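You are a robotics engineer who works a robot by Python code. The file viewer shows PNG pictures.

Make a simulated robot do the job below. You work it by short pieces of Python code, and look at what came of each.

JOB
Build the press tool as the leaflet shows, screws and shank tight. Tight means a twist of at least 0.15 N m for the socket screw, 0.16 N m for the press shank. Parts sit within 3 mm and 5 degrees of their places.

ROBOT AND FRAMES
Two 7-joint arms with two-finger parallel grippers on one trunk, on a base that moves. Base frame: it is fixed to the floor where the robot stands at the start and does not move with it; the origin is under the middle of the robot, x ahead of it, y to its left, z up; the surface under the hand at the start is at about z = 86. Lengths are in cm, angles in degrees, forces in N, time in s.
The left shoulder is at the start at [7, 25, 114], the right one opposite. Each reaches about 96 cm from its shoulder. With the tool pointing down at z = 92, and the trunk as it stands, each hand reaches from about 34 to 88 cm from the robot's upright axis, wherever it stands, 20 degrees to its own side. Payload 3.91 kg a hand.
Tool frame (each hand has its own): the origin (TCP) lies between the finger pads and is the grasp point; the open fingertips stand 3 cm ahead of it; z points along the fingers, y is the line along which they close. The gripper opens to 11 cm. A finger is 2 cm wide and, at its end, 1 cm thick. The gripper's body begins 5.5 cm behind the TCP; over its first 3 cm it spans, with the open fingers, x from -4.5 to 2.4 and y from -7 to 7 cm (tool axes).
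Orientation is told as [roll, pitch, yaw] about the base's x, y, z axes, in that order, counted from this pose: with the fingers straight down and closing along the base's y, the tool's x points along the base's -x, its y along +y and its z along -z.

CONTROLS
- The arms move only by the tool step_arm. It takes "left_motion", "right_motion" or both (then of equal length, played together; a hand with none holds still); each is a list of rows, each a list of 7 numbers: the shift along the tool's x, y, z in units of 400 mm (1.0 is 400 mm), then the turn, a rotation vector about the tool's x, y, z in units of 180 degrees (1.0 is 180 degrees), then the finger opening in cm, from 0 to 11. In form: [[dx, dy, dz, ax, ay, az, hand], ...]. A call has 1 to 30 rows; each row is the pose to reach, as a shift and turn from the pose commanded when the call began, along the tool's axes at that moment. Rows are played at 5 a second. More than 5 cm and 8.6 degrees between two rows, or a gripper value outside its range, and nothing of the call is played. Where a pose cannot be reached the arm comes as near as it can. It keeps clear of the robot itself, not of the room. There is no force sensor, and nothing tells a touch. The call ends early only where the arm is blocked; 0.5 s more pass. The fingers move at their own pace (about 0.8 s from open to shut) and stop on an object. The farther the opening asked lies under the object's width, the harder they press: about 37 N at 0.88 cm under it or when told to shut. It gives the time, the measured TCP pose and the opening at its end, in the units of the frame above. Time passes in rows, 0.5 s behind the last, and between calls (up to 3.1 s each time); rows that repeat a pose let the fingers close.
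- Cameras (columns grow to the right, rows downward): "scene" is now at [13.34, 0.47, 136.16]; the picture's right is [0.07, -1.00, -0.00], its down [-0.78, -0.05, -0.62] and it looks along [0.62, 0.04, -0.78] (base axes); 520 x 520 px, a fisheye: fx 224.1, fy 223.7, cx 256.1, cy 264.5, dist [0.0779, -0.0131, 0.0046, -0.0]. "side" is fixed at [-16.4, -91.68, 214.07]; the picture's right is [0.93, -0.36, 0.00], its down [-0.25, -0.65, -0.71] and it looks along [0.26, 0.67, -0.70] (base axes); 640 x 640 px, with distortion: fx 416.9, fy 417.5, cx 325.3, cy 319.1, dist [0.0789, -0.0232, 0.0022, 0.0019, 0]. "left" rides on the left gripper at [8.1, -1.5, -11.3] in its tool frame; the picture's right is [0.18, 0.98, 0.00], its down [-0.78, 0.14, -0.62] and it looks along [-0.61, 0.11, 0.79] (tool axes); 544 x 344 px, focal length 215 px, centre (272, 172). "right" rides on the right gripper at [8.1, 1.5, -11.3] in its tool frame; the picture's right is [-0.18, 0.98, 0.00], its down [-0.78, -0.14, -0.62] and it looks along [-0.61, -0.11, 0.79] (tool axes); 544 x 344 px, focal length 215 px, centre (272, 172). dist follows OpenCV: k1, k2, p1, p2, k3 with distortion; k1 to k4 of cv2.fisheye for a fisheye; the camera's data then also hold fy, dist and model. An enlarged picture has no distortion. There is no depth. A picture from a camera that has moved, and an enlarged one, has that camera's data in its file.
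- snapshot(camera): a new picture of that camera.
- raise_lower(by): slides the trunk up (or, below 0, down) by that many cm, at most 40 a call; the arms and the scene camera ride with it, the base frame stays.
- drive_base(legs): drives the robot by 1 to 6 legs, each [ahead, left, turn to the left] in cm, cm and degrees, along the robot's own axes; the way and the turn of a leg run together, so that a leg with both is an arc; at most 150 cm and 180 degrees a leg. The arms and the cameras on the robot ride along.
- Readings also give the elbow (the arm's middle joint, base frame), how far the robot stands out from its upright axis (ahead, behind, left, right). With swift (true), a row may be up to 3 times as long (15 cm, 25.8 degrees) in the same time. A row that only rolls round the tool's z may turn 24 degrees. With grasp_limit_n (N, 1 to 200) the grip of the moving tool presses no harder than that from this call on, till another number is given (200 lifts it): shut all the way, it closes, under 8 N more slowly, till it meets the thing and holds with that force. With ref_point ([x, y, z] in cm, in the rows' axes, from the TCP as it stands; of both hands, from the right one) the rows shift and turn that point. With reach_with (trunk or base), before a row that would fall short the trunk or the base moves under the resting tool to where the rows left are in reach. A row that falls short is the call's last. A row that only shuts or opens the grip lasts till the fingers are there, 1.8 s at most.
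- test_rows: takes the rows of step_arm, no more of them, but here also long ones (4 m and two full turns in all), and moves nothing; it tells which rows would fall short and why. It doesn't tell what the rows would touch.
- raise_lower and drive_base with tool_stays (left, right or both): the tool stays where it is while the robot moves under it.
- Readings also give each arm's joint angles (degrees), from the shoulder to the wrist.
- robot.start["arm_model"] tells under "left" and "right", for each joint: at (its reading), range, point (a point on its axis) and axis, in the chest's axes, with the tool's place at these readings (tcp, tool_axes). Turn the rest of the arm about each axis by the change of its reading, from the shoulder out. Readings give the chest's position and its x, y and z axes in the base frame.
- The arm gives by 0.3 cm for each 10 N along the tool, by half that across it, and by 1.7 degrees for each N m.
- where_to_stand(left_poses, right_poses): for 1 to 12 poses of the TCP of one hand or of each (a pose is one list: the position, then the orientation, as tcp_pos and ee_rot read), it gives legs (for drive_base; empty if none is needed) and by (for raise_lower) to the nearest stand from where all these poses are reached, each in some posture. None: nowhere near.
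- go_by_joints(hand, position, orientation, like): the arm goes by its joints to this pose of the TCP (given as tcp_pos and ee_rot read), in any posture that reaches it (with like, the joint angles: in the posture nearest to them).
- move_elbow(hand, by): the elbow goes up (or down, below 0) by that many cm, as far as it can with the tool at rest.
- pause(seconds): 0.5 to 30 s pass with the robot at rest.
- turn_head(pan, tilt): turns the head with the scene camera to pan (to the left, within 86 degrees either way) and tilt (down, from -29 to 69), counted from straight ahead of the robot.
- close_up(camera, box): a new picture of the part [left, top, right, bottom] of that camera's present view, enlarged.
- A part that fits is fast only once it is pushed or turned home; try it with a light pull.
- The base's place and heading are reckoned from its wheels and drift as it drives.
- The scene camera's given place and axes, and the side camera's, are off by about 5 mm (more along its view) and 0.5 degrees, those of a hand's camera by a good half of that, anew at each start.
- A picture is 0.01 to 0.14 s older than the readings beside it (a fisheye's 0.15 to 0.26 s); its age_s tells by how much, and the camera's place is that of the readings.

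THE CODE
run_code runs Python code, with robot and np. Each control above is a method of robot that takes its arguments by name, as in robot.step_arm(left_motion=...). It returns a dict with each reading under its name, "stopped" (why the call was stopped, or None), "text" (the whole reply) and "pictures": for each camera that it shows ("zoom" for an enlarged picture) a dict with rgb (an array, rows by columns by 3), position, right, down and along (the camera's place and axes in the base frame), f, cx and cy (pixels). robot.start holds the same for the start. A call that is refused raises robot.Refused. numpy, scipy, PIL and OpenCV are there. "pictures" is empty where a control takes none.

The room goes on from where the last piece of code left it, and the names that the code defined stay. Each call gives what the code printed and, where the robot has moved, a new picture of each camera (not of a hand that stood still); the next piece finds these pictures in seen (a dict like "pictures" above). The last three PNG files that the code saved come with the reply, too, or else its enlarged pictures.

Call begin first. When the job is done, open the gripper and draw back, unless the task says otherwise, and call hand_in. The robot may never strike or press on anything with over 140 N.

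Request:
begin()

```text
The code runs in /workdir/runs/start0.
clock: 0.0
left_tcp_pos: [63.1, 20.01, 121.2]
left_ee_rot: [-0.1, 0.0, 0.1]
left_grip_width: 11.02
left_joint angles: [106.4, 32.6, -75.2, 79.6, -79.7, 115.3, -128.8]
left_elbow: [40.33, 45.02, 124.31]
right_tcp_pos: [56.85, -34.72, 117.62]
right_ee_rot: [0.0, 0.2, 0.0]
right_grip_width: 10.98
right_joint angles: [104.1, 54.2, -75.0, 94.6, -78.8, 115.3, -136.0]
right_elbow: [30.98, -56.52, 120.71]
trunk travel left (down, up): [-57.5, 36.5]
robot x, y, heading: [0.11, 0.02, -0.0]
stands out: [68.8, 29.0, 53.0, 64.3]
chest position: [0.42, -0.08, 113.95]
chest axes: [[1.0, 0.0, -0.0042], [0.0, 1.0, 0.0006], [0.0042, -0.0006, 1.0]]
head pan, tilt: [4.0, 51.4]
at 0 s; pictures: scene, right, left, side
```

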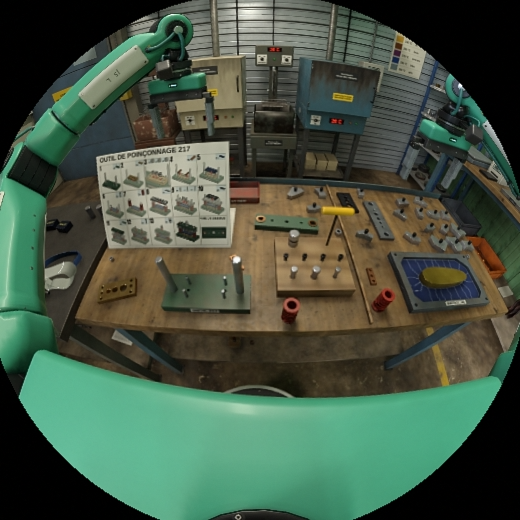

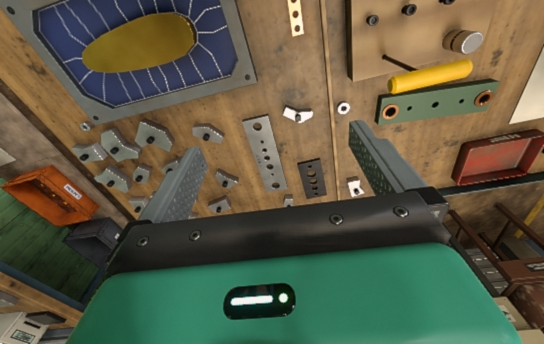

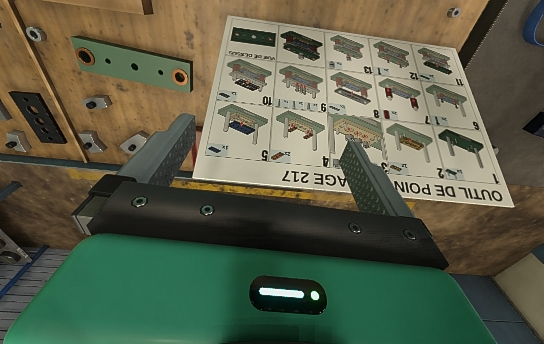

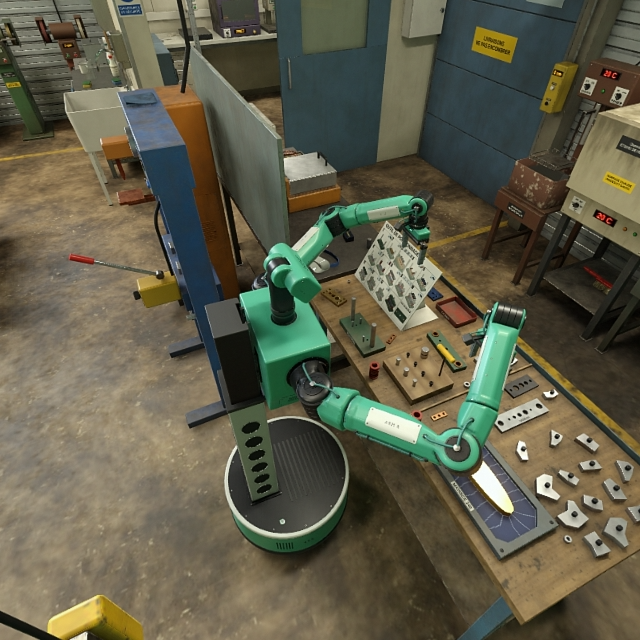

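```python
print(robot.start.keys())
r=robot.close_up(camera="scene",box=[90,135,240,255])
print(r['text'])
from PIL import Image
def sv(im,name,scale=1):
    I=Image.fromarray(np.asarray(im).astype(np.uint8))
    if scale!=1: I=I.resize((int(I.width*scale),int(I.height*scale)),Image.LANCZOS)
    I.save(name)
print(r['pictures']['zoom']['rgb'].shape)
sv(r['pictures']['zoom']['rgb'],'a.png')
r=robot.close_up(camera="left",box=[190,10,520,215])
sv(r['pictures']['zoom']['rgb'][::-1,::-1],'b.png')
print(r['pictures']['zoom']['rgb'].shape)
r=robot.close_up(camera="scene",box=[230,170,410,330])
sv(r['pictures']['zoom']['rgb'],'c.png')
print(robot.start['arm_model'])
```

```text
dict_keys(['stopped', 'text', 'clock', 'left_tcp_pos', 'left_ee_rot', 'left_grip_width', 'left_joint angles', 'left_elbow', 'right_tcp_pos', 'right_ee_rot', 'right_grip_width', 'right_joint angles', 'right_elbow', 'trunk travel left (down, up)', 'robot x, y, heading', 'stands out', 'chest position', 'chest axes', 'head pan, tilt', 'pictures', 'arm_model'])
2.57 times; it has an f, cx and cy of its own
(520, 520, 3)
(344, 544, 3)
{'left': {'at': [106.42, 32.57, -75.21, 79.62, -79.72, 115.26, -128.75], 'range': [[-66.0, 170.0], [-23.0, 147.0], [-147.0, 147.0], [2.0, 144.0], [-164.0, 164.0], [-115.0, 115.0], [-172.0, 172.0]], 'point': [[6.53, 17.5, 0.05], [6.53, 25.06, 0.05], [16.21, 31.53, 2.94], [39.67, 44.97, 10.49], [47.78, 37.99, 15.93], [61.97, 20.27, 26.78], [62.01, 20.26, 21.28]], 'axis': [[0.0, -1.0, 0.0006], [-0.2867, 0.0005, 0.958], [-0.8074, -0.5384, -0.2413], [0.4089, -0.2156, -0.8868], [-0.5639, 0.7043, -0.4313], [0.779, 0.6271, 0.0054], [-0.0074, 0.0006, 1.0]], 'slides': [False, False, False, False, False, False, False], 'tcp': [62.11, 20.26, 7.78], 'tool_axes': [[-1.0, -0.0014, -0.0074], [-0.0014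, 1.0, -0.0006], [0.0074, -0.0006, -1.0]]}, 'right': {'at': [104.12, 54.17, -75.03, 94.61, -78.79, 115.26, -135.96], 'range': [[-66.0, 170.0], [-23.0, 147.0], [-147.0, 147.0], [2.0, 144.0], [-164.0, 164.0], [-115.0, 115.0], [-172.0, 172.0]], 'point': [[6.53, -17.38, 0.07], [6.53, -24.94, 0.07], [13.33, -34.66, 1.82], [30.6, -56.23, 6.79], [39.5, -50.31, 12.25], [55.77, -34.49, 23.1], [55.81, -34.49, 17.6]], 'axis': [[0.0, -1.0, 0.0006], [0.248, -0.0005, -0.9688], [0.567, -0.8107, 0.1456], [-0.4425, -0.1507, 0.884], [0.6469, 0.629, 0.4311], [-0.6952, 0.7188, -0.0056], [0.0073, -0.0007, -1.0]], 'slides': [False, False, False, False, False, False, False], 'tcp': [55.91, -34.5, 4.1], 'tool_axes': [[-1.0, -0.0001, -0.0073], [-0.0001, 1.0, -0.0007], [0.0073, -0.0007, -1.0]]}}
at 0 s; pictures: a.png, b.png, c.png
```

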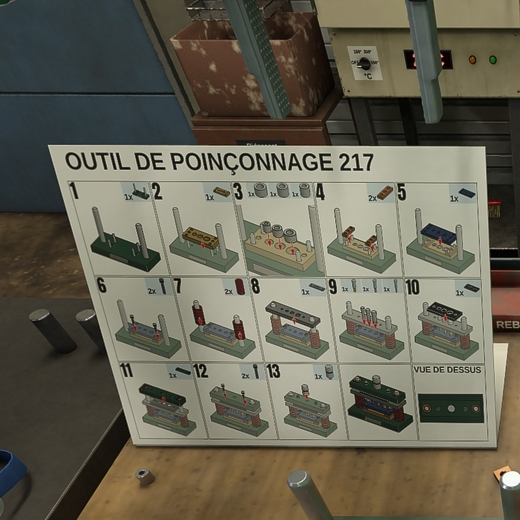

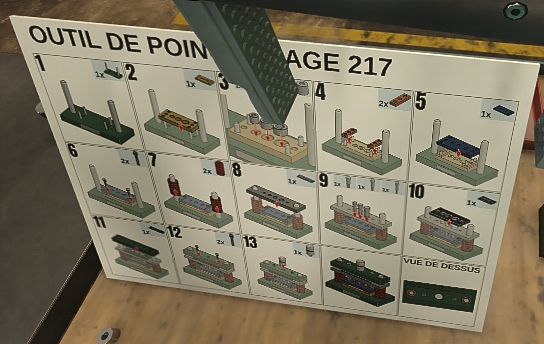

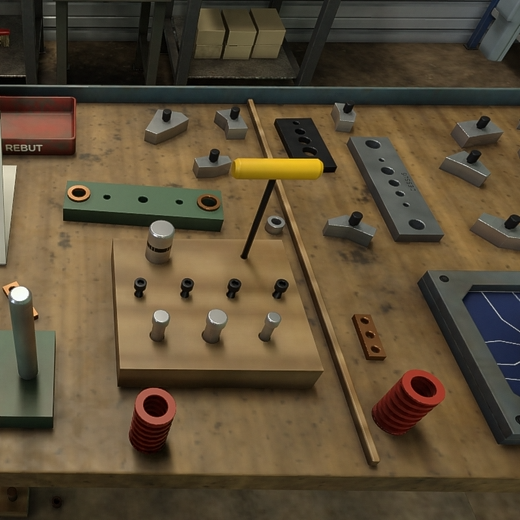

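```python
def zoom(cam,box,name=None,scale=1,flip=False):
    r=robot.close_up(camera=cam,box=[int(b) for b in box])
    p=r['pictures']['zoom']
    if name: sv(p['rgb'][::-1,::-1] if flip else p['rgb'],name,scale)
    return p
zoom("scene",[95,150,175,230],'a.png',2)
zoom("scene",[155,150,235,230],'b.png',2)
zoom("left",[340,45,490,140],'c.png',2,True)
```

```text
at 0 s; pictures: a.png, b.png, c.png
```

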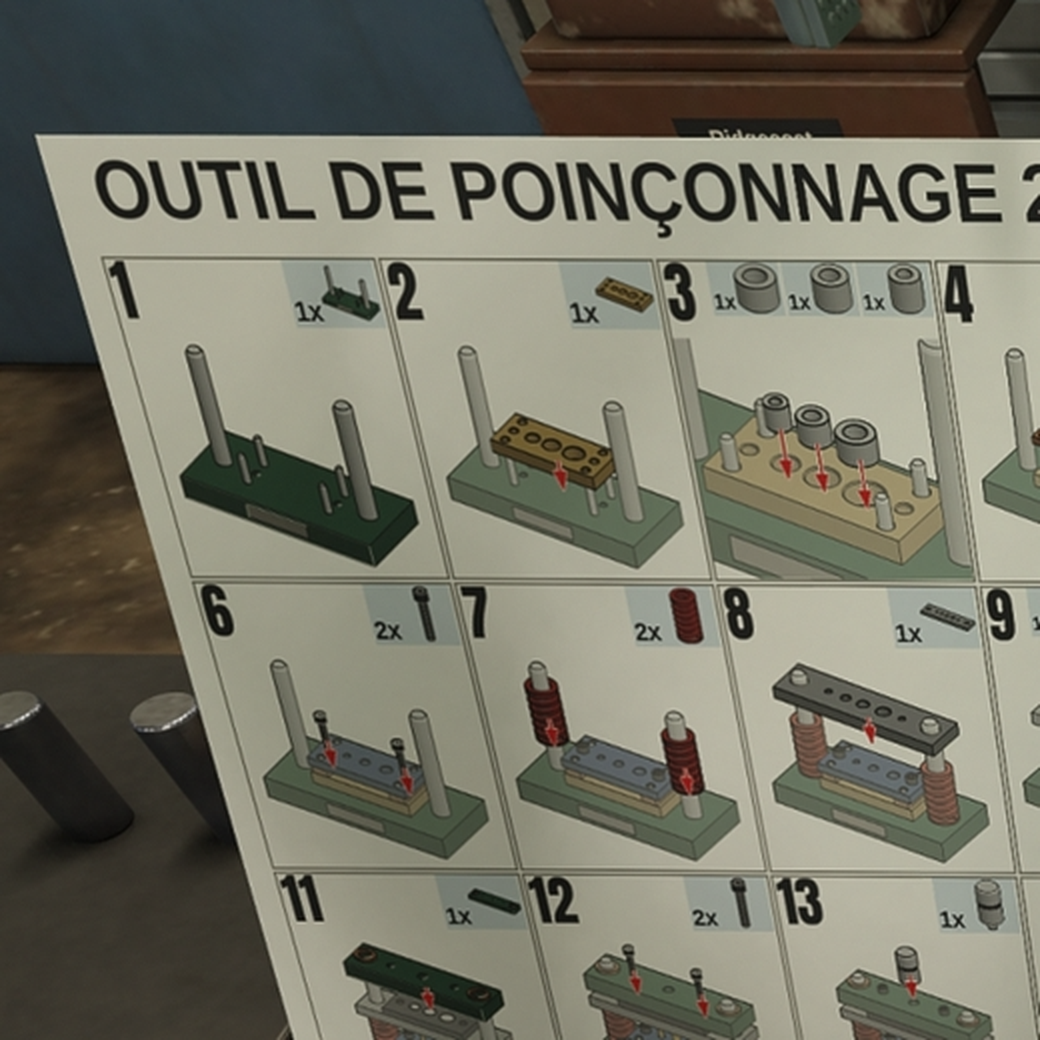

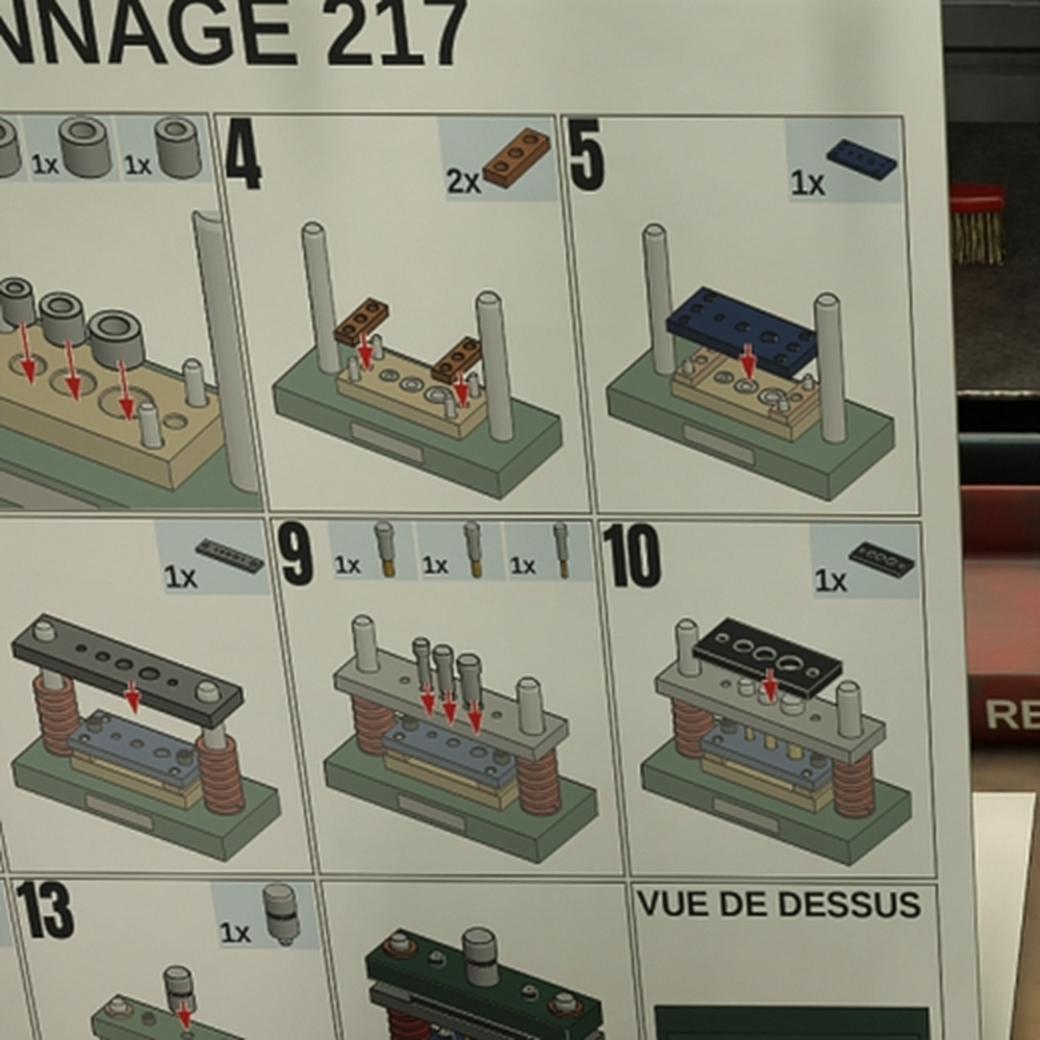

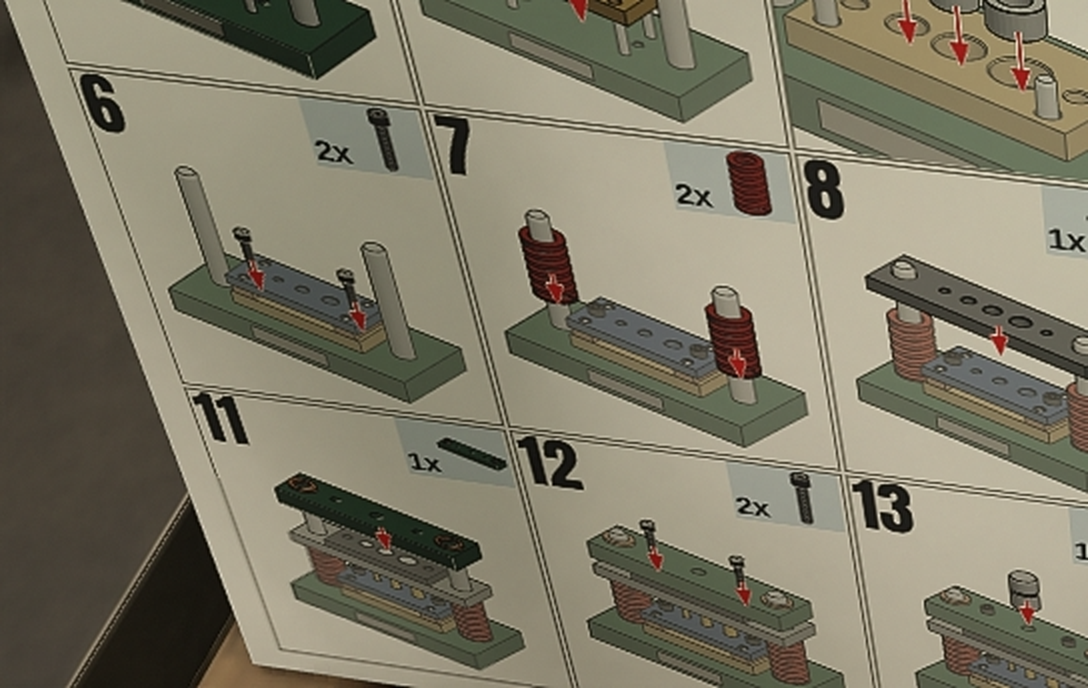

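```python
zoom("left",[215,15,355,105],'a.png',2,True)
zoom("scene",[90,240,180,330],'b.png',2)
zoom("scene",[160,235,260,335],'c.png',2)
```

```text
at 0 s; pictures: a.png, b.png, c.png
```

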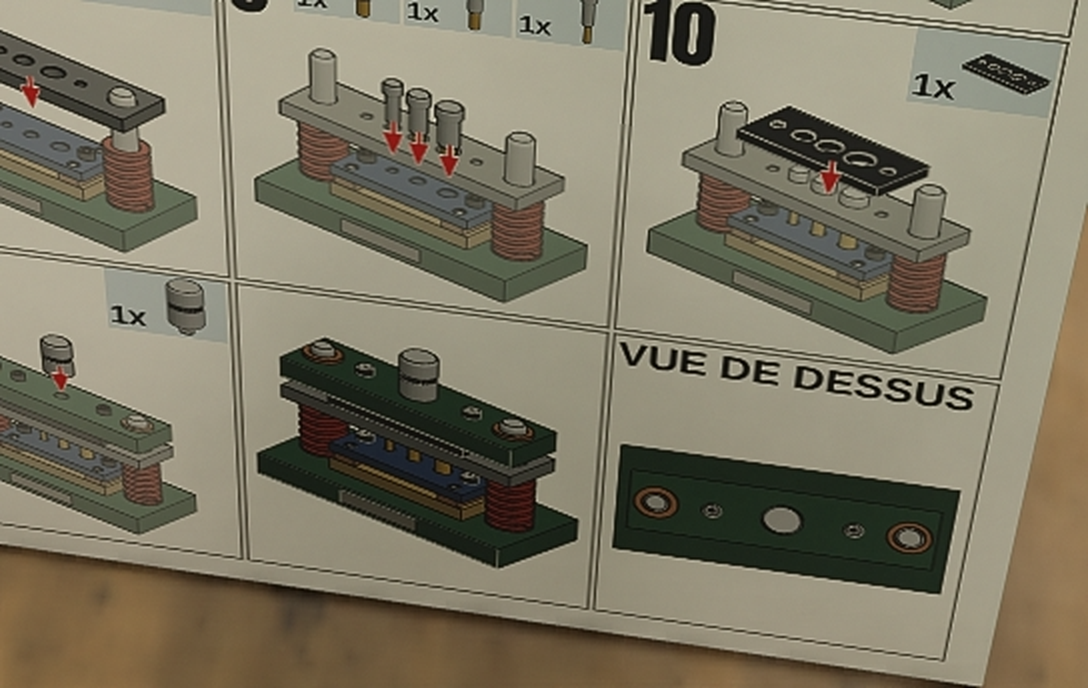

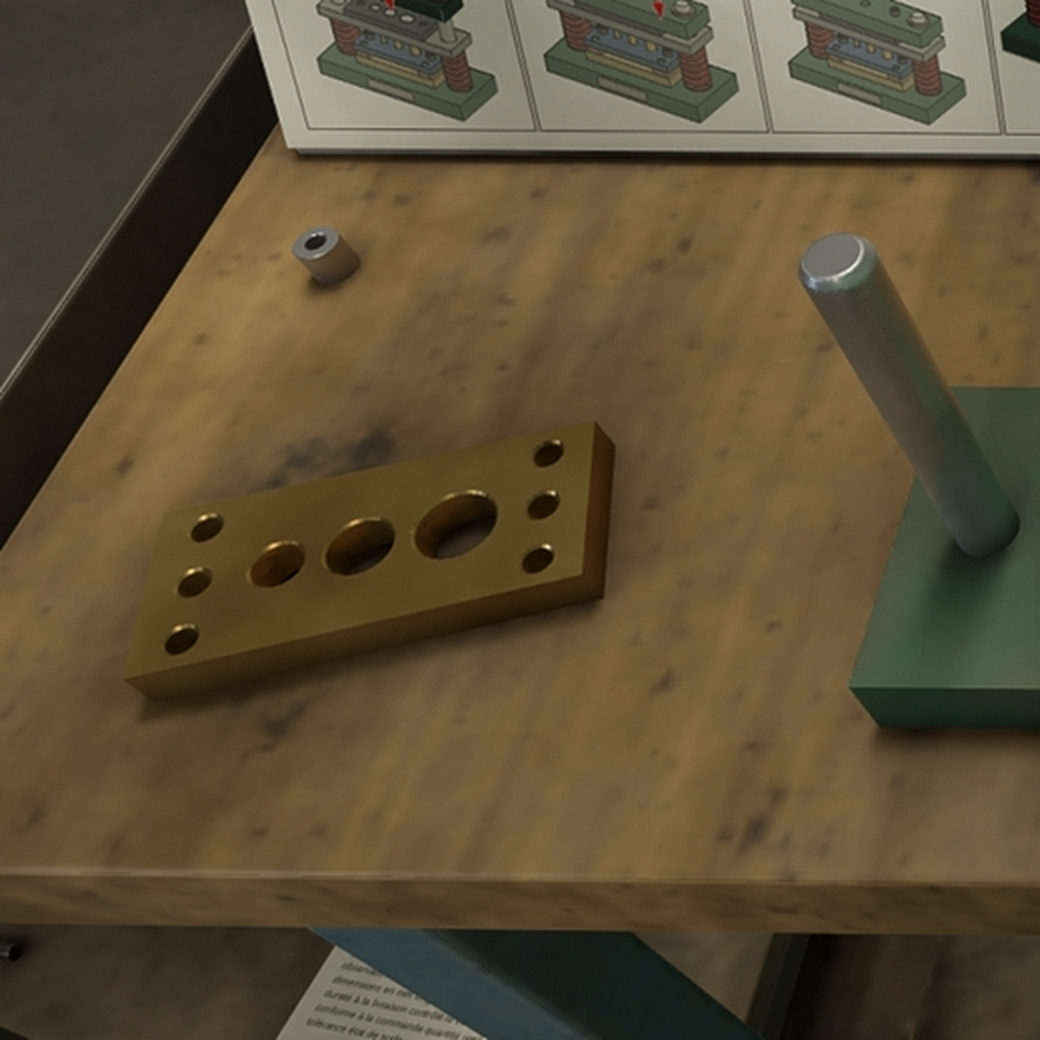

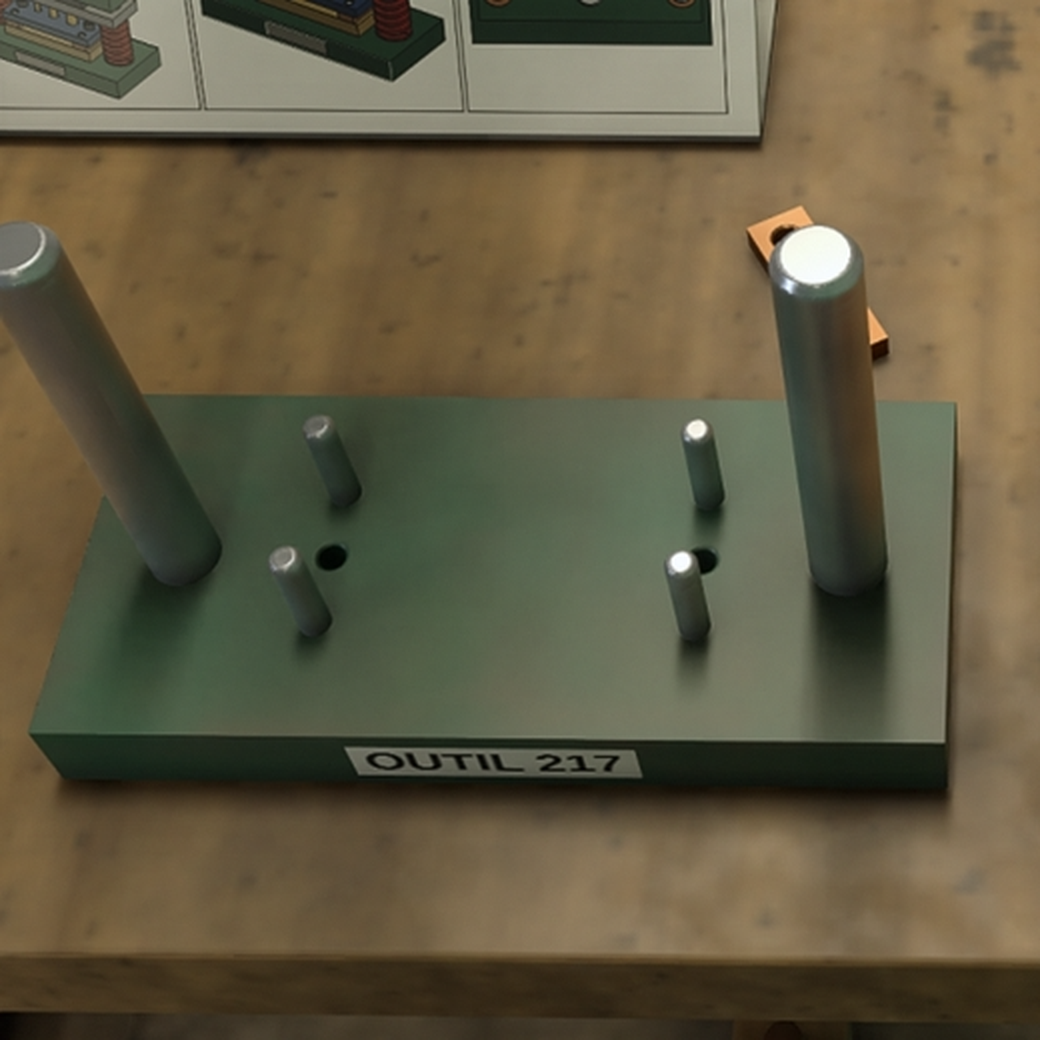

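```python
zoom("scene",[250,205,370,325],'a.png',2)
zoom("scene",[320,170,440,290],'b.png',2)
zoom("side",[310,210,640,540],'c.png',2)
```

```text
at 0 s; pictures: a.png, b.png, c.png
```

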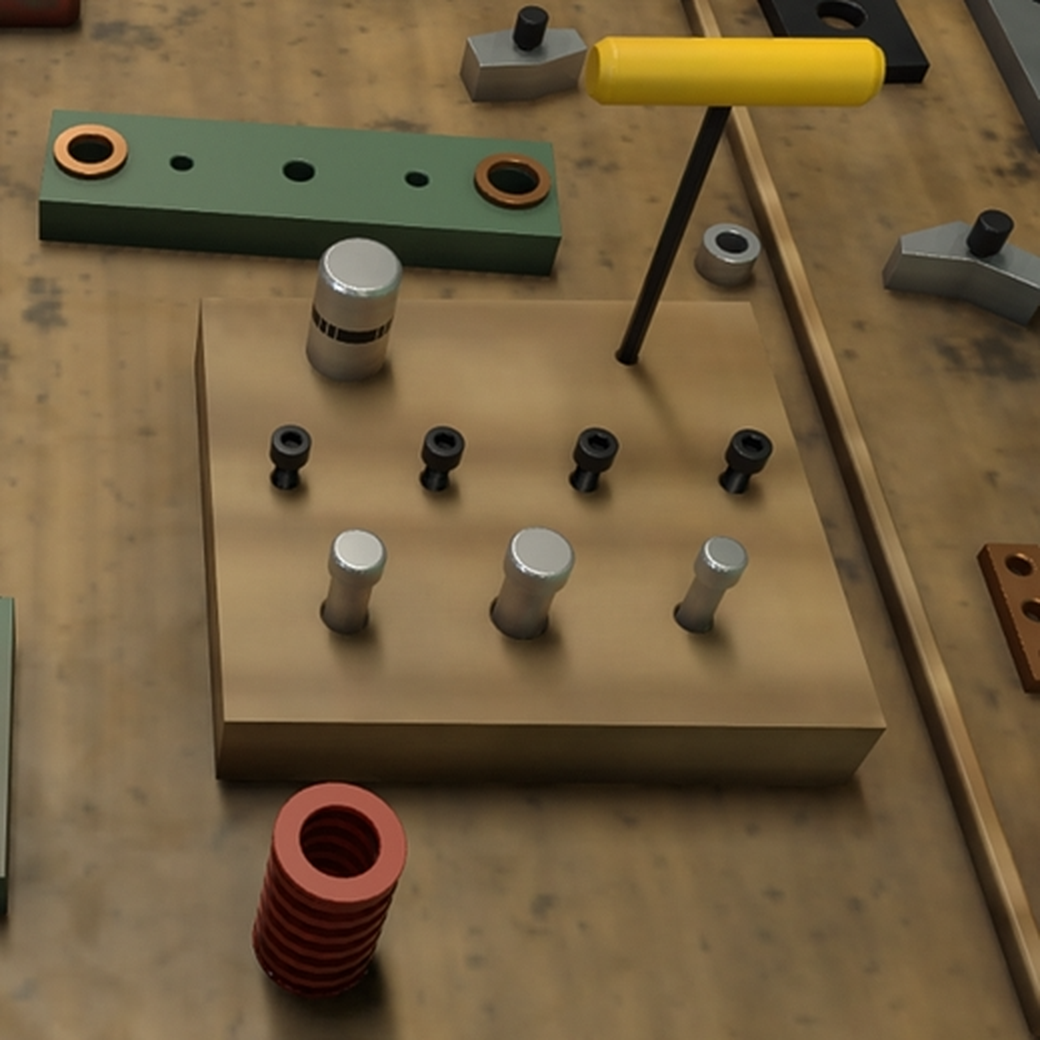

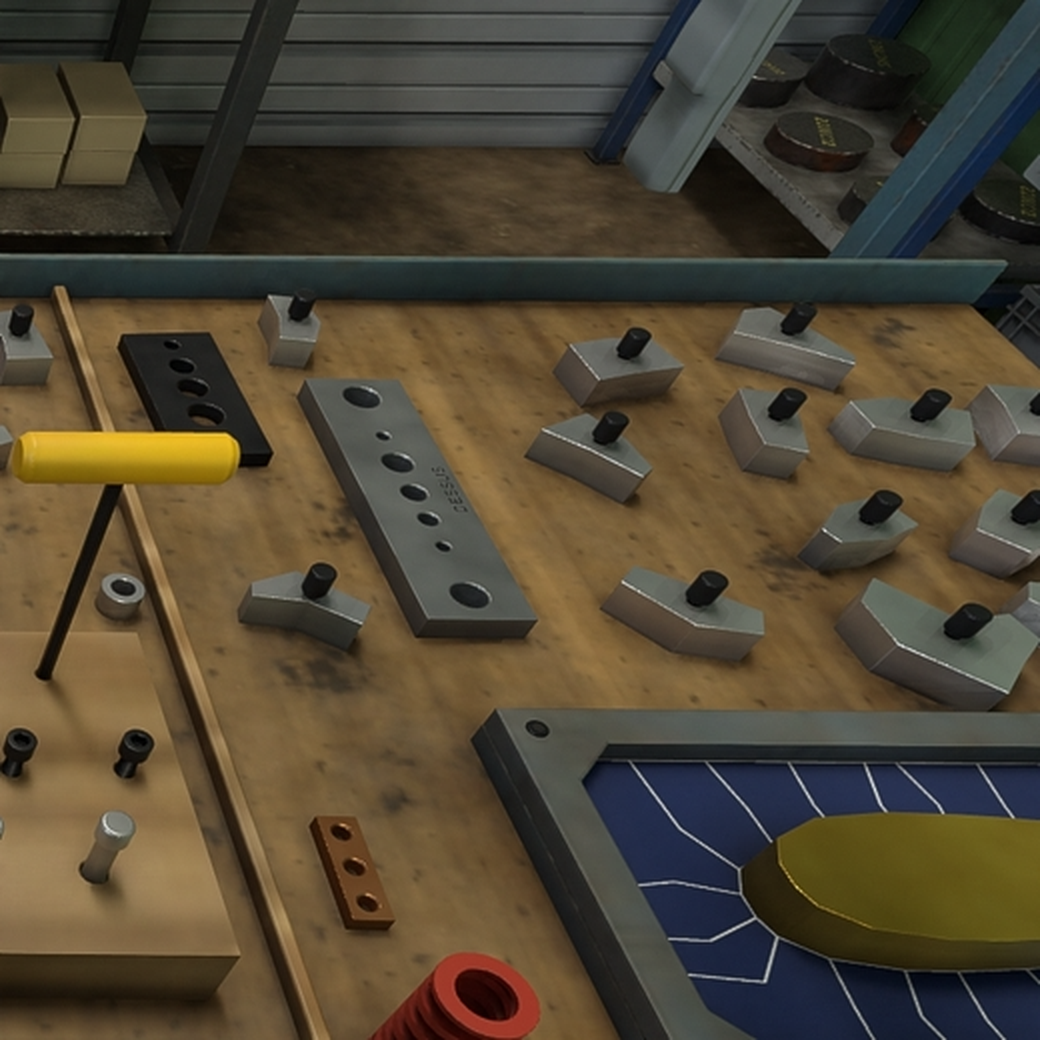

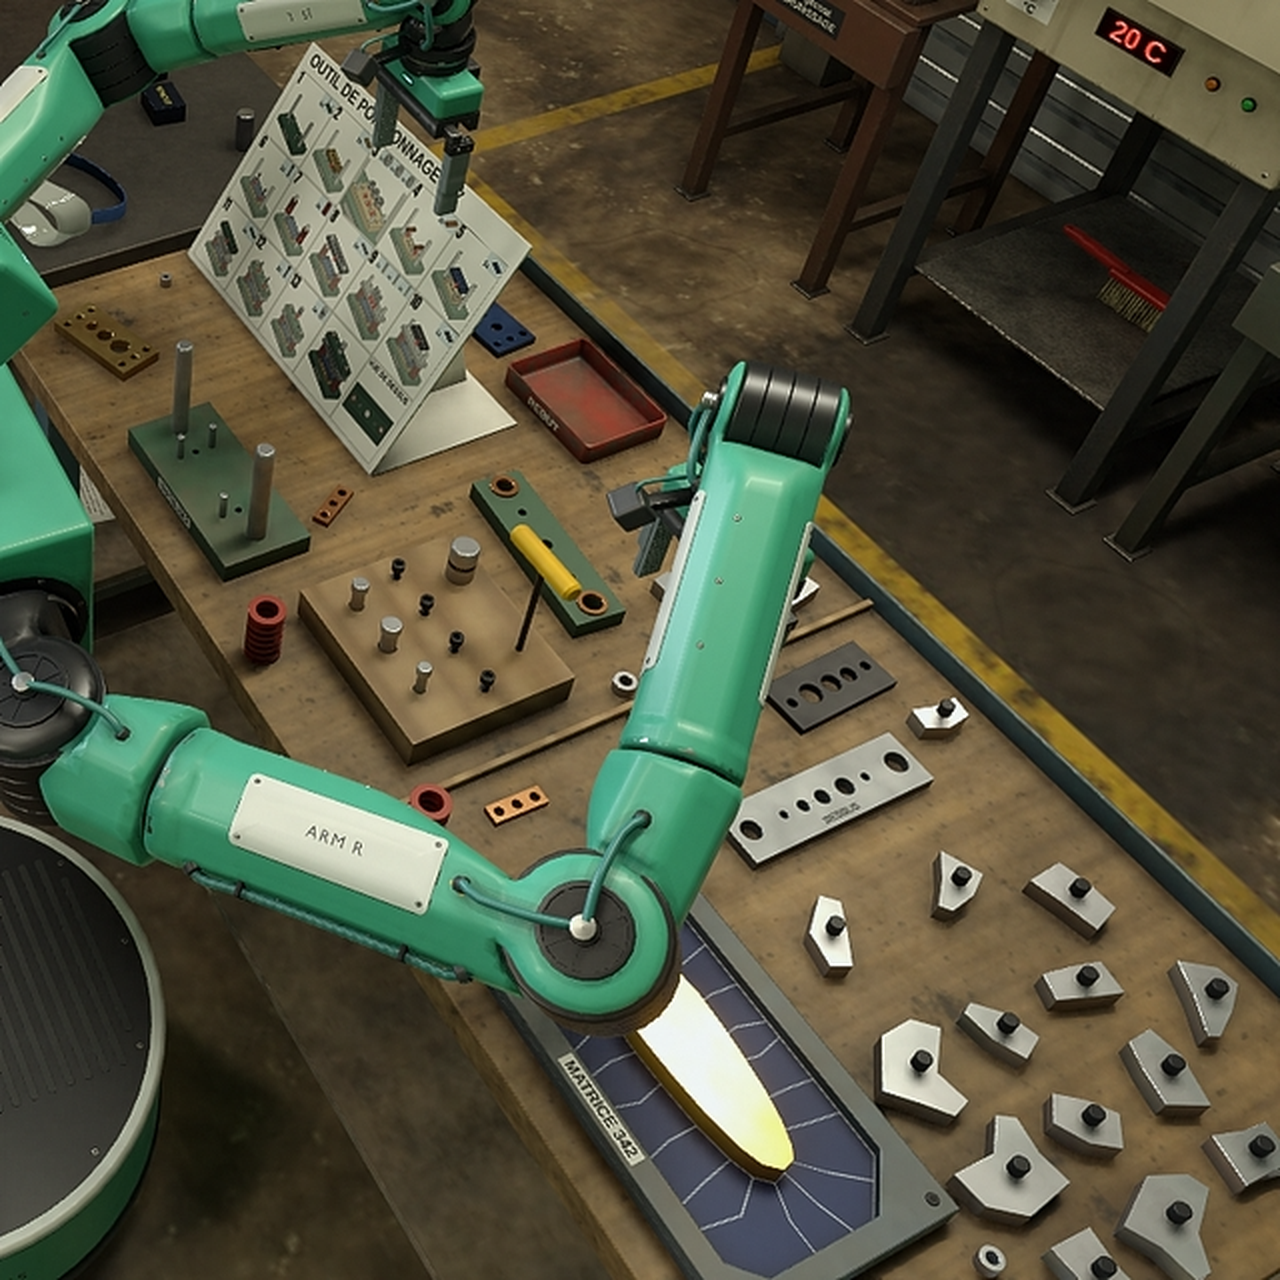

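```python
import time, cv2, pickle
from scipy.spatial.transform import Rotation as Rot
from scipy.optimize import least_squares
from PIL import ImageDraw
np.set_printoptions(precision=3,suppress=True,linewidth=160)
R0=np.diag([-1.,1.,-1.])
def rpy2R(r): return Rot.from_euler('xyz',r,degrees=True).as_matrix()@R0
def R2rpy(R): return Rot.from_matrix(R@R0.T).as_euler('xyz',degrees=True)
for k,p in robot.start['pictures'].items():
    print(k,{a:(b if a!='rgb' else b.shape) for a,b in p.items()})
def camR(p): return np.array([p['right'],p['down'],p['along']],float).T
def proj(p,P):
    P=np.asarray(P,float); sh=P.shape[:-1]; P=P.reshape(-1,3)
    Q=(P-np.array(p['position']))@camR(p)
    f=p['f']; fy=p.get('fy',f); d=p.get('dist',None); m=p.get('model',None)
    if d is not None and m is not None and 'fish' in m:
        r=np.hypot(Q[:,0],Q[:,1]); th=np.arctan2(r,Q[:,2]); t2=th*th
        td=th*(1+d[0]*t2+d[1]*t2**2+d[2]*t2**3+d[3]*t2**4)
        x=Q[:,0]/np.maximum(r,1e-9)*td; y=Q[:,1]/np.maximum(r,1e-9)*td
    else:
        z=np.maximum(Q[:,2],1e-3)
        x=Q[:,0]/z; y=Q[:,1]/z
        if d is not None:
            r2=x*x+y*y; k=1+d[0]*r2+d[1]*r2**2+d[4]*r2**3
            x,y=x*k+2*d[2]*x*y+d[3]*(r2+2*x*x), y*k+d[2]*(r2+2*y*y)+2*d[3]*x*y
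    return np.stack([f*x+p['cx'],fy*y+p['cy']],-1).reshape(*sh,2)
def ortho(p,xr,yr,z,s=10,grid=5):
    xs=np.arange(xr[1],xr[0],-1/s); ys=np.arange(yr[1],yr[0],-1/s)
    X,Y=np.meshgrid(xs,ys,indexing='ij')
    uv=proj(p,np.stack([X,Y,np.full_like(X,z)],-1)).astype(np.float32)
    im=cv2.remap(np.ascontiguousarray(p['rgb']),uv[...,0],uv[...,1],cv2.INTER_CUBIC)
    if grid:
        o=im.copy()
        for x in np.arange(np.ceil(xr[0]/grid)*grid,xr[1],grid):
            r=int(round((xr[1]-x)*s)); cv2.line(o,(0,r),(im.shape[1],r),(0,255,255),1); cv2.putText(im,'%g'%x,(2,r-2),0,0.4,(255,255,255),1);cv2.putText(o,'%g'%x,(2,r-2),0,0.4,(255,255,255),1)
        for y in np.arange(np.ceil(yr[0]/grid)*grid,yr[1],grid):
            c=int(round((yr[1]-y)*s)); cv2.line(o,(c,0),(c,im.shape[0]),(0,255,255),1); cv2.putText(im,'%g'%y,(c+2,12),0,0.4,(255,255,255),1);cv2.putText(o,'%g'%y,(c+2,12),0,0.4,(255,255,255),1)
        im=cv2.addWeighted(im,0.75,o,0.25,0)
    return im
S=robot.start['pictures']
sv(ortho(S['scene'],(25,100),(-90,60),86,10),'a.png')
sv(ortho(S['side'],(25,100),(-90,60),86,10),'b.png')
```

```text
scene {'position': array([ 13.34,   0.47, 136.16]), 'right': array([ 0.07 , -0.998, -0.001]), 'down': array([-0.782, -0.054, -0.62 ]), 'along': array([ 0.619,  0.044, -0.784]), 'f': 224.1, 'cx': 256.1, 'cy': 264.5, 'fy': 223.7, 'dist': array([ 0.078, -0.013,  0.005, -0.   ]), 'model': 'fisheye', 'age_s': 0.252, 'rgb': (520, 520, 3)}
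right {'position': array([ 48.81, -33.23, 128.79]), 'right': array([ 0.178,  0.984, -0.   ]), 'down': array([ 0.777, -0.14 ,  0.614]), 'along': array([ 0.604, -0.109, -0.789]), 'f': 215.4, 'cx': 272.0, 'cy': 172.0, 'age_s': 0.024, 'rgb': (344, 544, 3)}
left {'position': array([ 55.06,  18.79, 132.54]), 'right': array([-0.179,  0.984, -0.   ]), 'down': array([0.776, 0.141, 0.615]), 'along': array([ 0.605,  0.11 , -0.789]), 'f': 215.4, 'cx': 272.0, 'cy': 172.0, 'age_s': 0.039, 'rgb': (344, 544, 3)}
side {'position': array([-16.4 , -91.68, 214.07]), 'right': array([ 0.932, -0.363,  0.   ]), 'down': array([-0.254, -0.652, -0.715]), 'along': array([ 0.26 ,  0.666, -0.699]), 'f': 416.9, 'cx': 325.3, 'cy': 319.1, 'fy': 417.5, 'dist': array([ 0.079, -0.023,  0.002,  0.002,  0.   ]), 'model': 'radial', 'age_s': 0.042, 'rgb': (640, 640, 3)}
at 0 s; pictures: a.png, b.png
```

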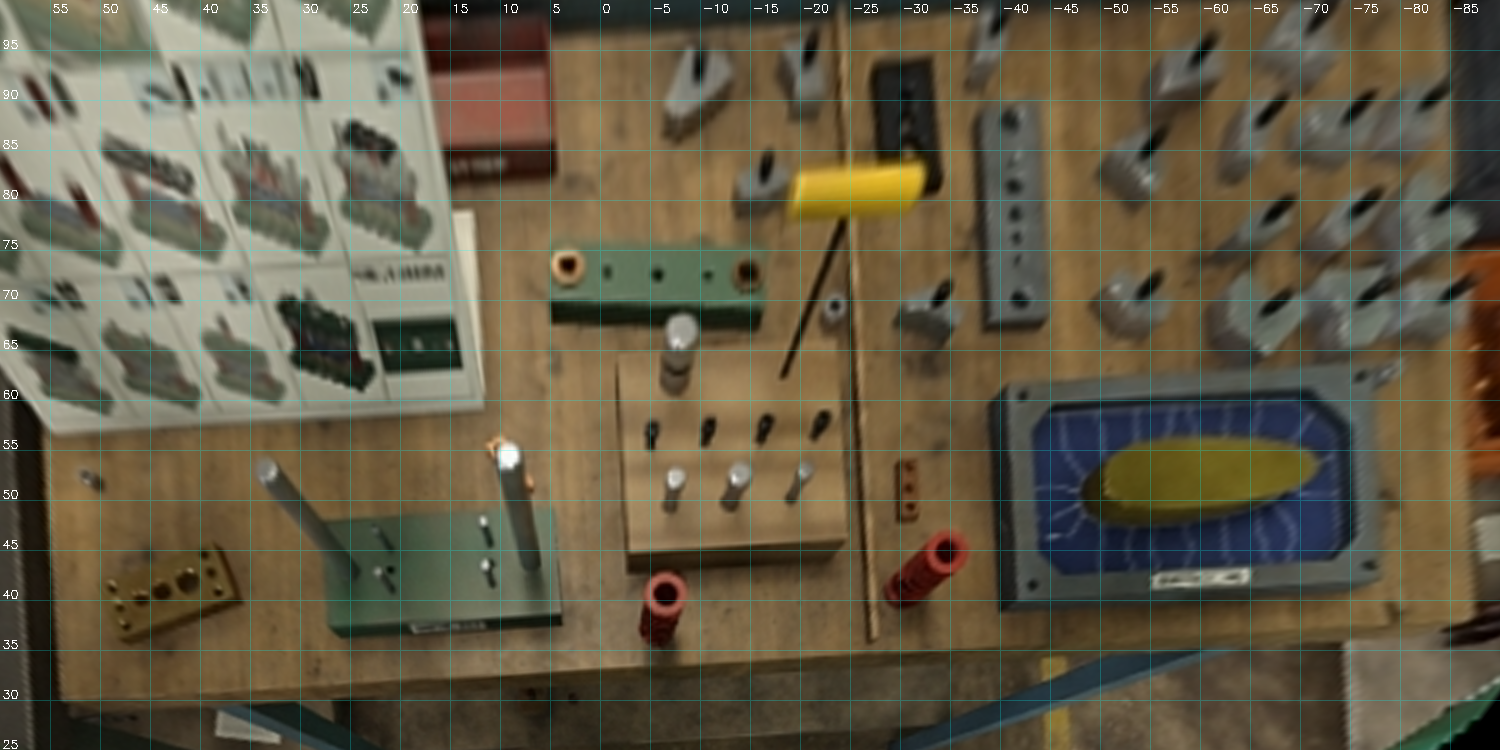

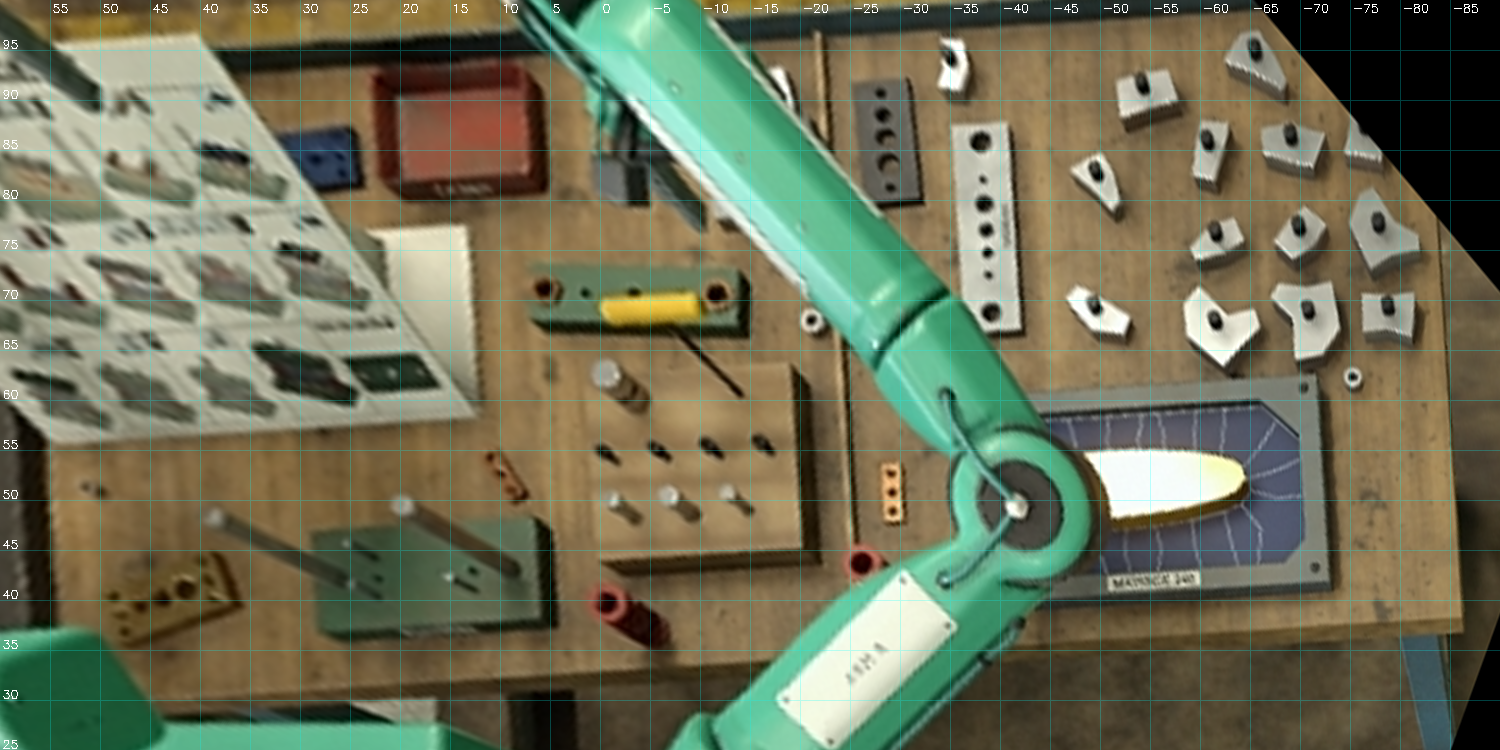

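```python
ST={'r':robot.start}
CMD={}; GRIP={'left':11.0,'right':11.0}
def meas(h,r=None):
    r=r or ST['r']; return np.array(r[h+'_tcp_pos'],float), rpy2R(r[h+'_ee_rot'])
for h in ('left','right'): CMD[h]=meas(h)
def upd(r):
    if 'left_tcp_pos' in r or 'right_tcp_pos' in r:
        d=dict(ST['r']); d.update(r); ST['r']=d
    if r.get('stopped'): print('STOPPED:',r['stopped'])
    return r
def sync(h=None):
    for k in ([h] if h else ['left','right']): CMD[k]=meas(k)
def rv(R): return np.degrees(Rot.from_matrix(R).as_rotvec())
def Rv(v): return Rot.from_rotvec(np.radians(v)).as_matrix()
def Rz(a): return Rv([0,0,a])
def mkrows(h,poses,grips):
    p0,Rc=CMD[h]
    return [list(map(float,np.r_[Rc.T@(p-p0)/40, rv(Rc.T@R)/180, g])) for (p,R),g in zip(poses,grips)]
def interp(a,b,v=3.0,w=7.0,n=None):
    d=np.linalg.norm(b[0]-a[0]); r=rv(b[1]@a[1].T)
    n=n or max(1,int(np.ceil(max(d/v,np.linalg.norm(r)/w)-1e-6)))
    return [(a[0]+(b[0]-a[0])*t, Rv(r*t)@a[1]) for t in np.arange(1,n+1)/n]
class Stop(Exception): pass
def play(h,poses,grip=None,**kw):
    if grip is not None: GRIP[h]=grip
    r=None
    for i in range(0,len(poses),30):
        ch=poses[i:i+30]
        r=upd(robot.step_arm(**{h+'_motion':mkrows(h,ch,[GRIP[h]]*len(ch))},**kw))
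        CMD[h]=ch[-1]
        if r.get('stopped'):
            print(r['text']); sync(h); raise Stop(r['stopped'])
    return r
def mv(h,p=None,R=None,grip=None,v=3.0,w=7.0,**kw):
    p=CMD[h][0] if p is None else np.array(p,float)
    if R is None: R=CMD[h][1]
    elif np.shape(R)==(3,): R=rpy2R(R)
    return play(h,interp(CMD[h],(p,R),v,w),grip,**kw)
def path(h,wps,grip=None,v=3.0,w=7.0,**kw):
    cur=CMD[h]; out=[]
    for p,R in wps:
        p=cur[0] if p is None else np.array(p,float)
        R=cur[1] if R is None else (rpy2R(R) if np.shape(R)==(3,) else R)
        out+=interp(cur,(p,R),v,w); cur=(p,R)
    return play(h,out,grip,**kw)
def test(h,wps):
    cur=CMD[h]; out=[]
    for p,R in wps:
        p=cur[0] if p is None else np.array(p,float)
        R=cur[1] if R is None else (rpy2R(R) if np.shape(R)==(3,) else R)
        out.append((p,R)); cur=(p,R)
    r=robot.test_rows(**{h+'_motion':mkrows(h,out,[GRIP[h]]*len(out))})
    print(r['text']); return r
def show(h):
    p,R=meas(h); r=ST['r']
    print(h,'t',r['clock'],'p',p,'rpy',r[h+'_ee_rot'],'g',r[h+'_grip_width'],'| m-c',p-CMD[h][0],rv(R@CMD[h][1].T).round(2),'| q',r[h+'_joint angles'],'el',r[h+'_elbow'],'chest',r['chest position'])
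print(repr(S['left']['right'].tolist()),S['left']['position'].tolist())
r=upd(robot.raise_lower(by=12)); print(r['text']); sync()
test('left',[([44,17,112],[0,0,3])])
```

```text
[-0.179, 0.9839, -0.0002] [55.06, 18.79, 132.54]
clock: 2.0
left_tcp_pos: [63.22, 20.07, 133.14]
left_ee_rot: [0.0, 0.0, 0.1]
left_grip_width: 11.02
left_joint angles: [106.4, 32.5, -75.3, 79.5, -79.7, 115.3, -128.8]
left_elbow: [40.09, 44.87, 136.45]
right_tcp_pos: [57.01, -34.71, 129.51]
right_ee_rot: [0.0, 0.2, 0.0]
right_grip_width: 10.98
right_joint angles: [104.2, 54.2, -75.3, 94.6, -78.7, 115.1, -136.0]
right_elbow: [30.88, -56.49, 132.71]
trunk travel left (down, up): [-69.5, 24.5]
robot x, y, heading: [0.11, 0.02, -0.0]
stands out: [69.0, 29.0, 53.0, 64.3]
chest position: [0.49, -0.09, 125.92]
chest axes: [[1.0, 0.0, -0.0045], [0.0, 1.0, 0.0006], [0.0045, -0.0006, 1.0]]
head pan, tilt: [4.0, 51.4]
every row is in reach
at 2 s; pictures: scene, right, left, side
```

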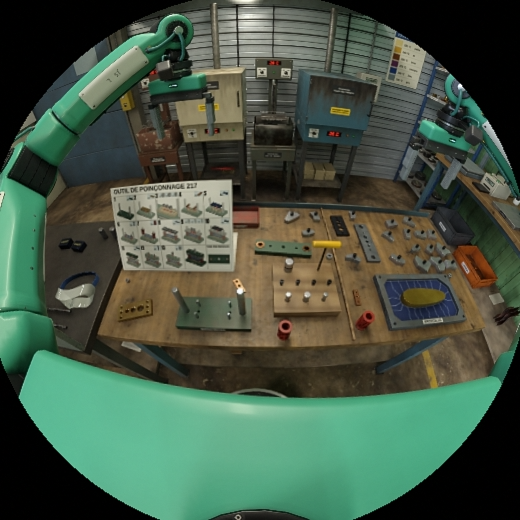

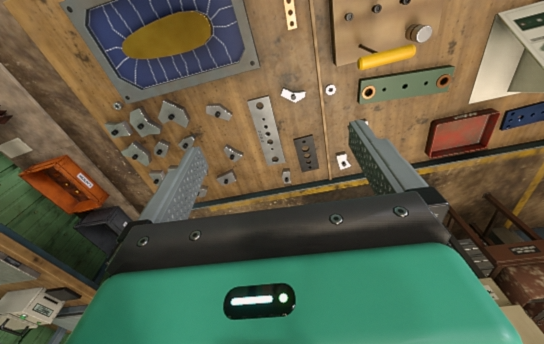

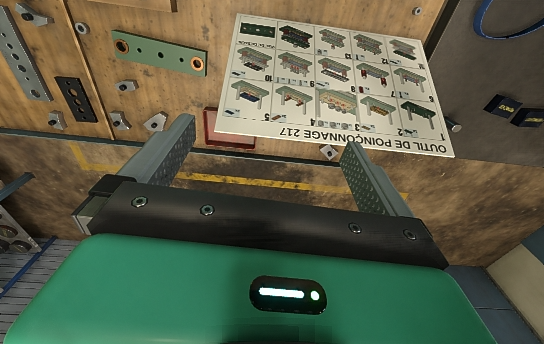

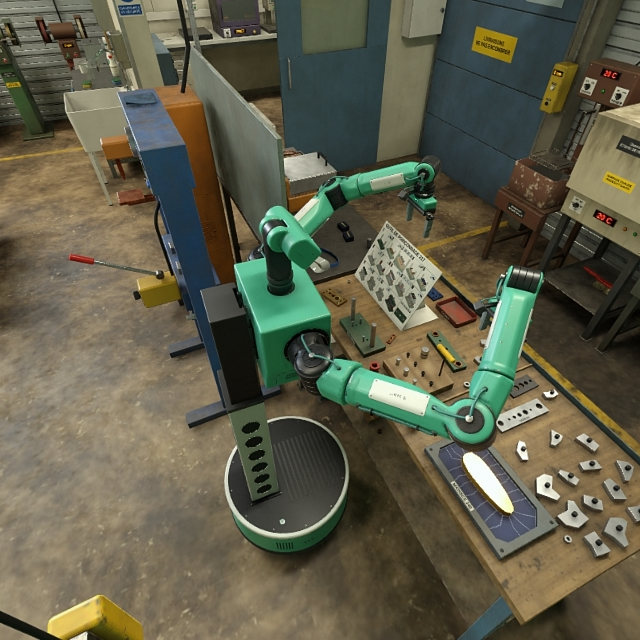

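```python
def ray(p,uv):
    u,v=uv; f=p['f']; fy=p.get('fy',f); x=(u-p['cx'])/f; y=(v-p['cy'])/fy
    d=p.get('dist',None)
    if d is not None:
        K=np.eye(3)
        if 'fish' in p['model']: x,y=cv2.fisheye.undistortPoints(np.array([[[x,y]]],float),K,np.array(d,float))[0,0]
        else: x,y=cv2.undistortPoints(np.array([[[x,y]]],float),K,np.array(d,float))[0,0]
    w=camR(p)@np.array([x,y,1.]); return np.array(p['position'],float), w/np.linalg.norm(w)
def onz(p,uv,z):
    o,w=ray(p,uv); return o+w*(z-o[2])/w[2]
def tri(obs):
    A=np.zeros((3,3)); b=np.zeros(3); rs=[ray(p,uv) for p,uv in obs]
    for o,w in rs: M=np.eye(3)-np.outer(w,w); A+=M; b+=M@o
    X=np.linalg.solve(A,b); return X,np.array([np.linalg.norm(np.cross(X-o,w)) for o,w in rs])
print('leaflet TR',tri([(S['scene'],(227,143)),(S['side'],(443,273)),(S['left'],(192,176))]))
print('leaflet TL',tri([(S['scene'],(96,156)),(S['side'],(388,220)),(S['left'],(514,207))]))
print('pillarR',tri([(S['scene'],(237,260)),(S['side'],(373,324))]))
print('pillarL',tri([(S['scene'],(160,260)),(S['side'],(354,298))]))
path('left',[([50,17,129],None),([45,16,112],[0,0,3])]); show('left')
zoom('scene',[130,130,290,290],'a.png',2)
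```

```text
leaflet TR (array([ 72.915,  12.321, 112.741]), array([0.302, 0.266, 0.301]))
leaflet TL (array([ 70.065,  53.398, 113.595]), array([0.317, 0.387, 0.374]))
pillarR (array([ 41.231,   6.237, 101.83 ]), array([0.06, 0.06]))
pillarL (array([ 40.773,  22.92 , 101.242]), array([0.067, 0.067]))
left t 5.2 p [ 44.97  16.25 112.28] rpy [0.1, 0.2, 2.7] g 11.02 | m-c [-0.03  0.25  0.28] [ 0.09  0.2  -0.3 ] | q [104.1, 45.6, -96.6, 125.5, -80.0, 87.3, -98.2] el [35.77, 52.24, 132.88] chest [0.48, -0.04, 125.96]
at 5 s; pictures: scene, left, side, a.png
```

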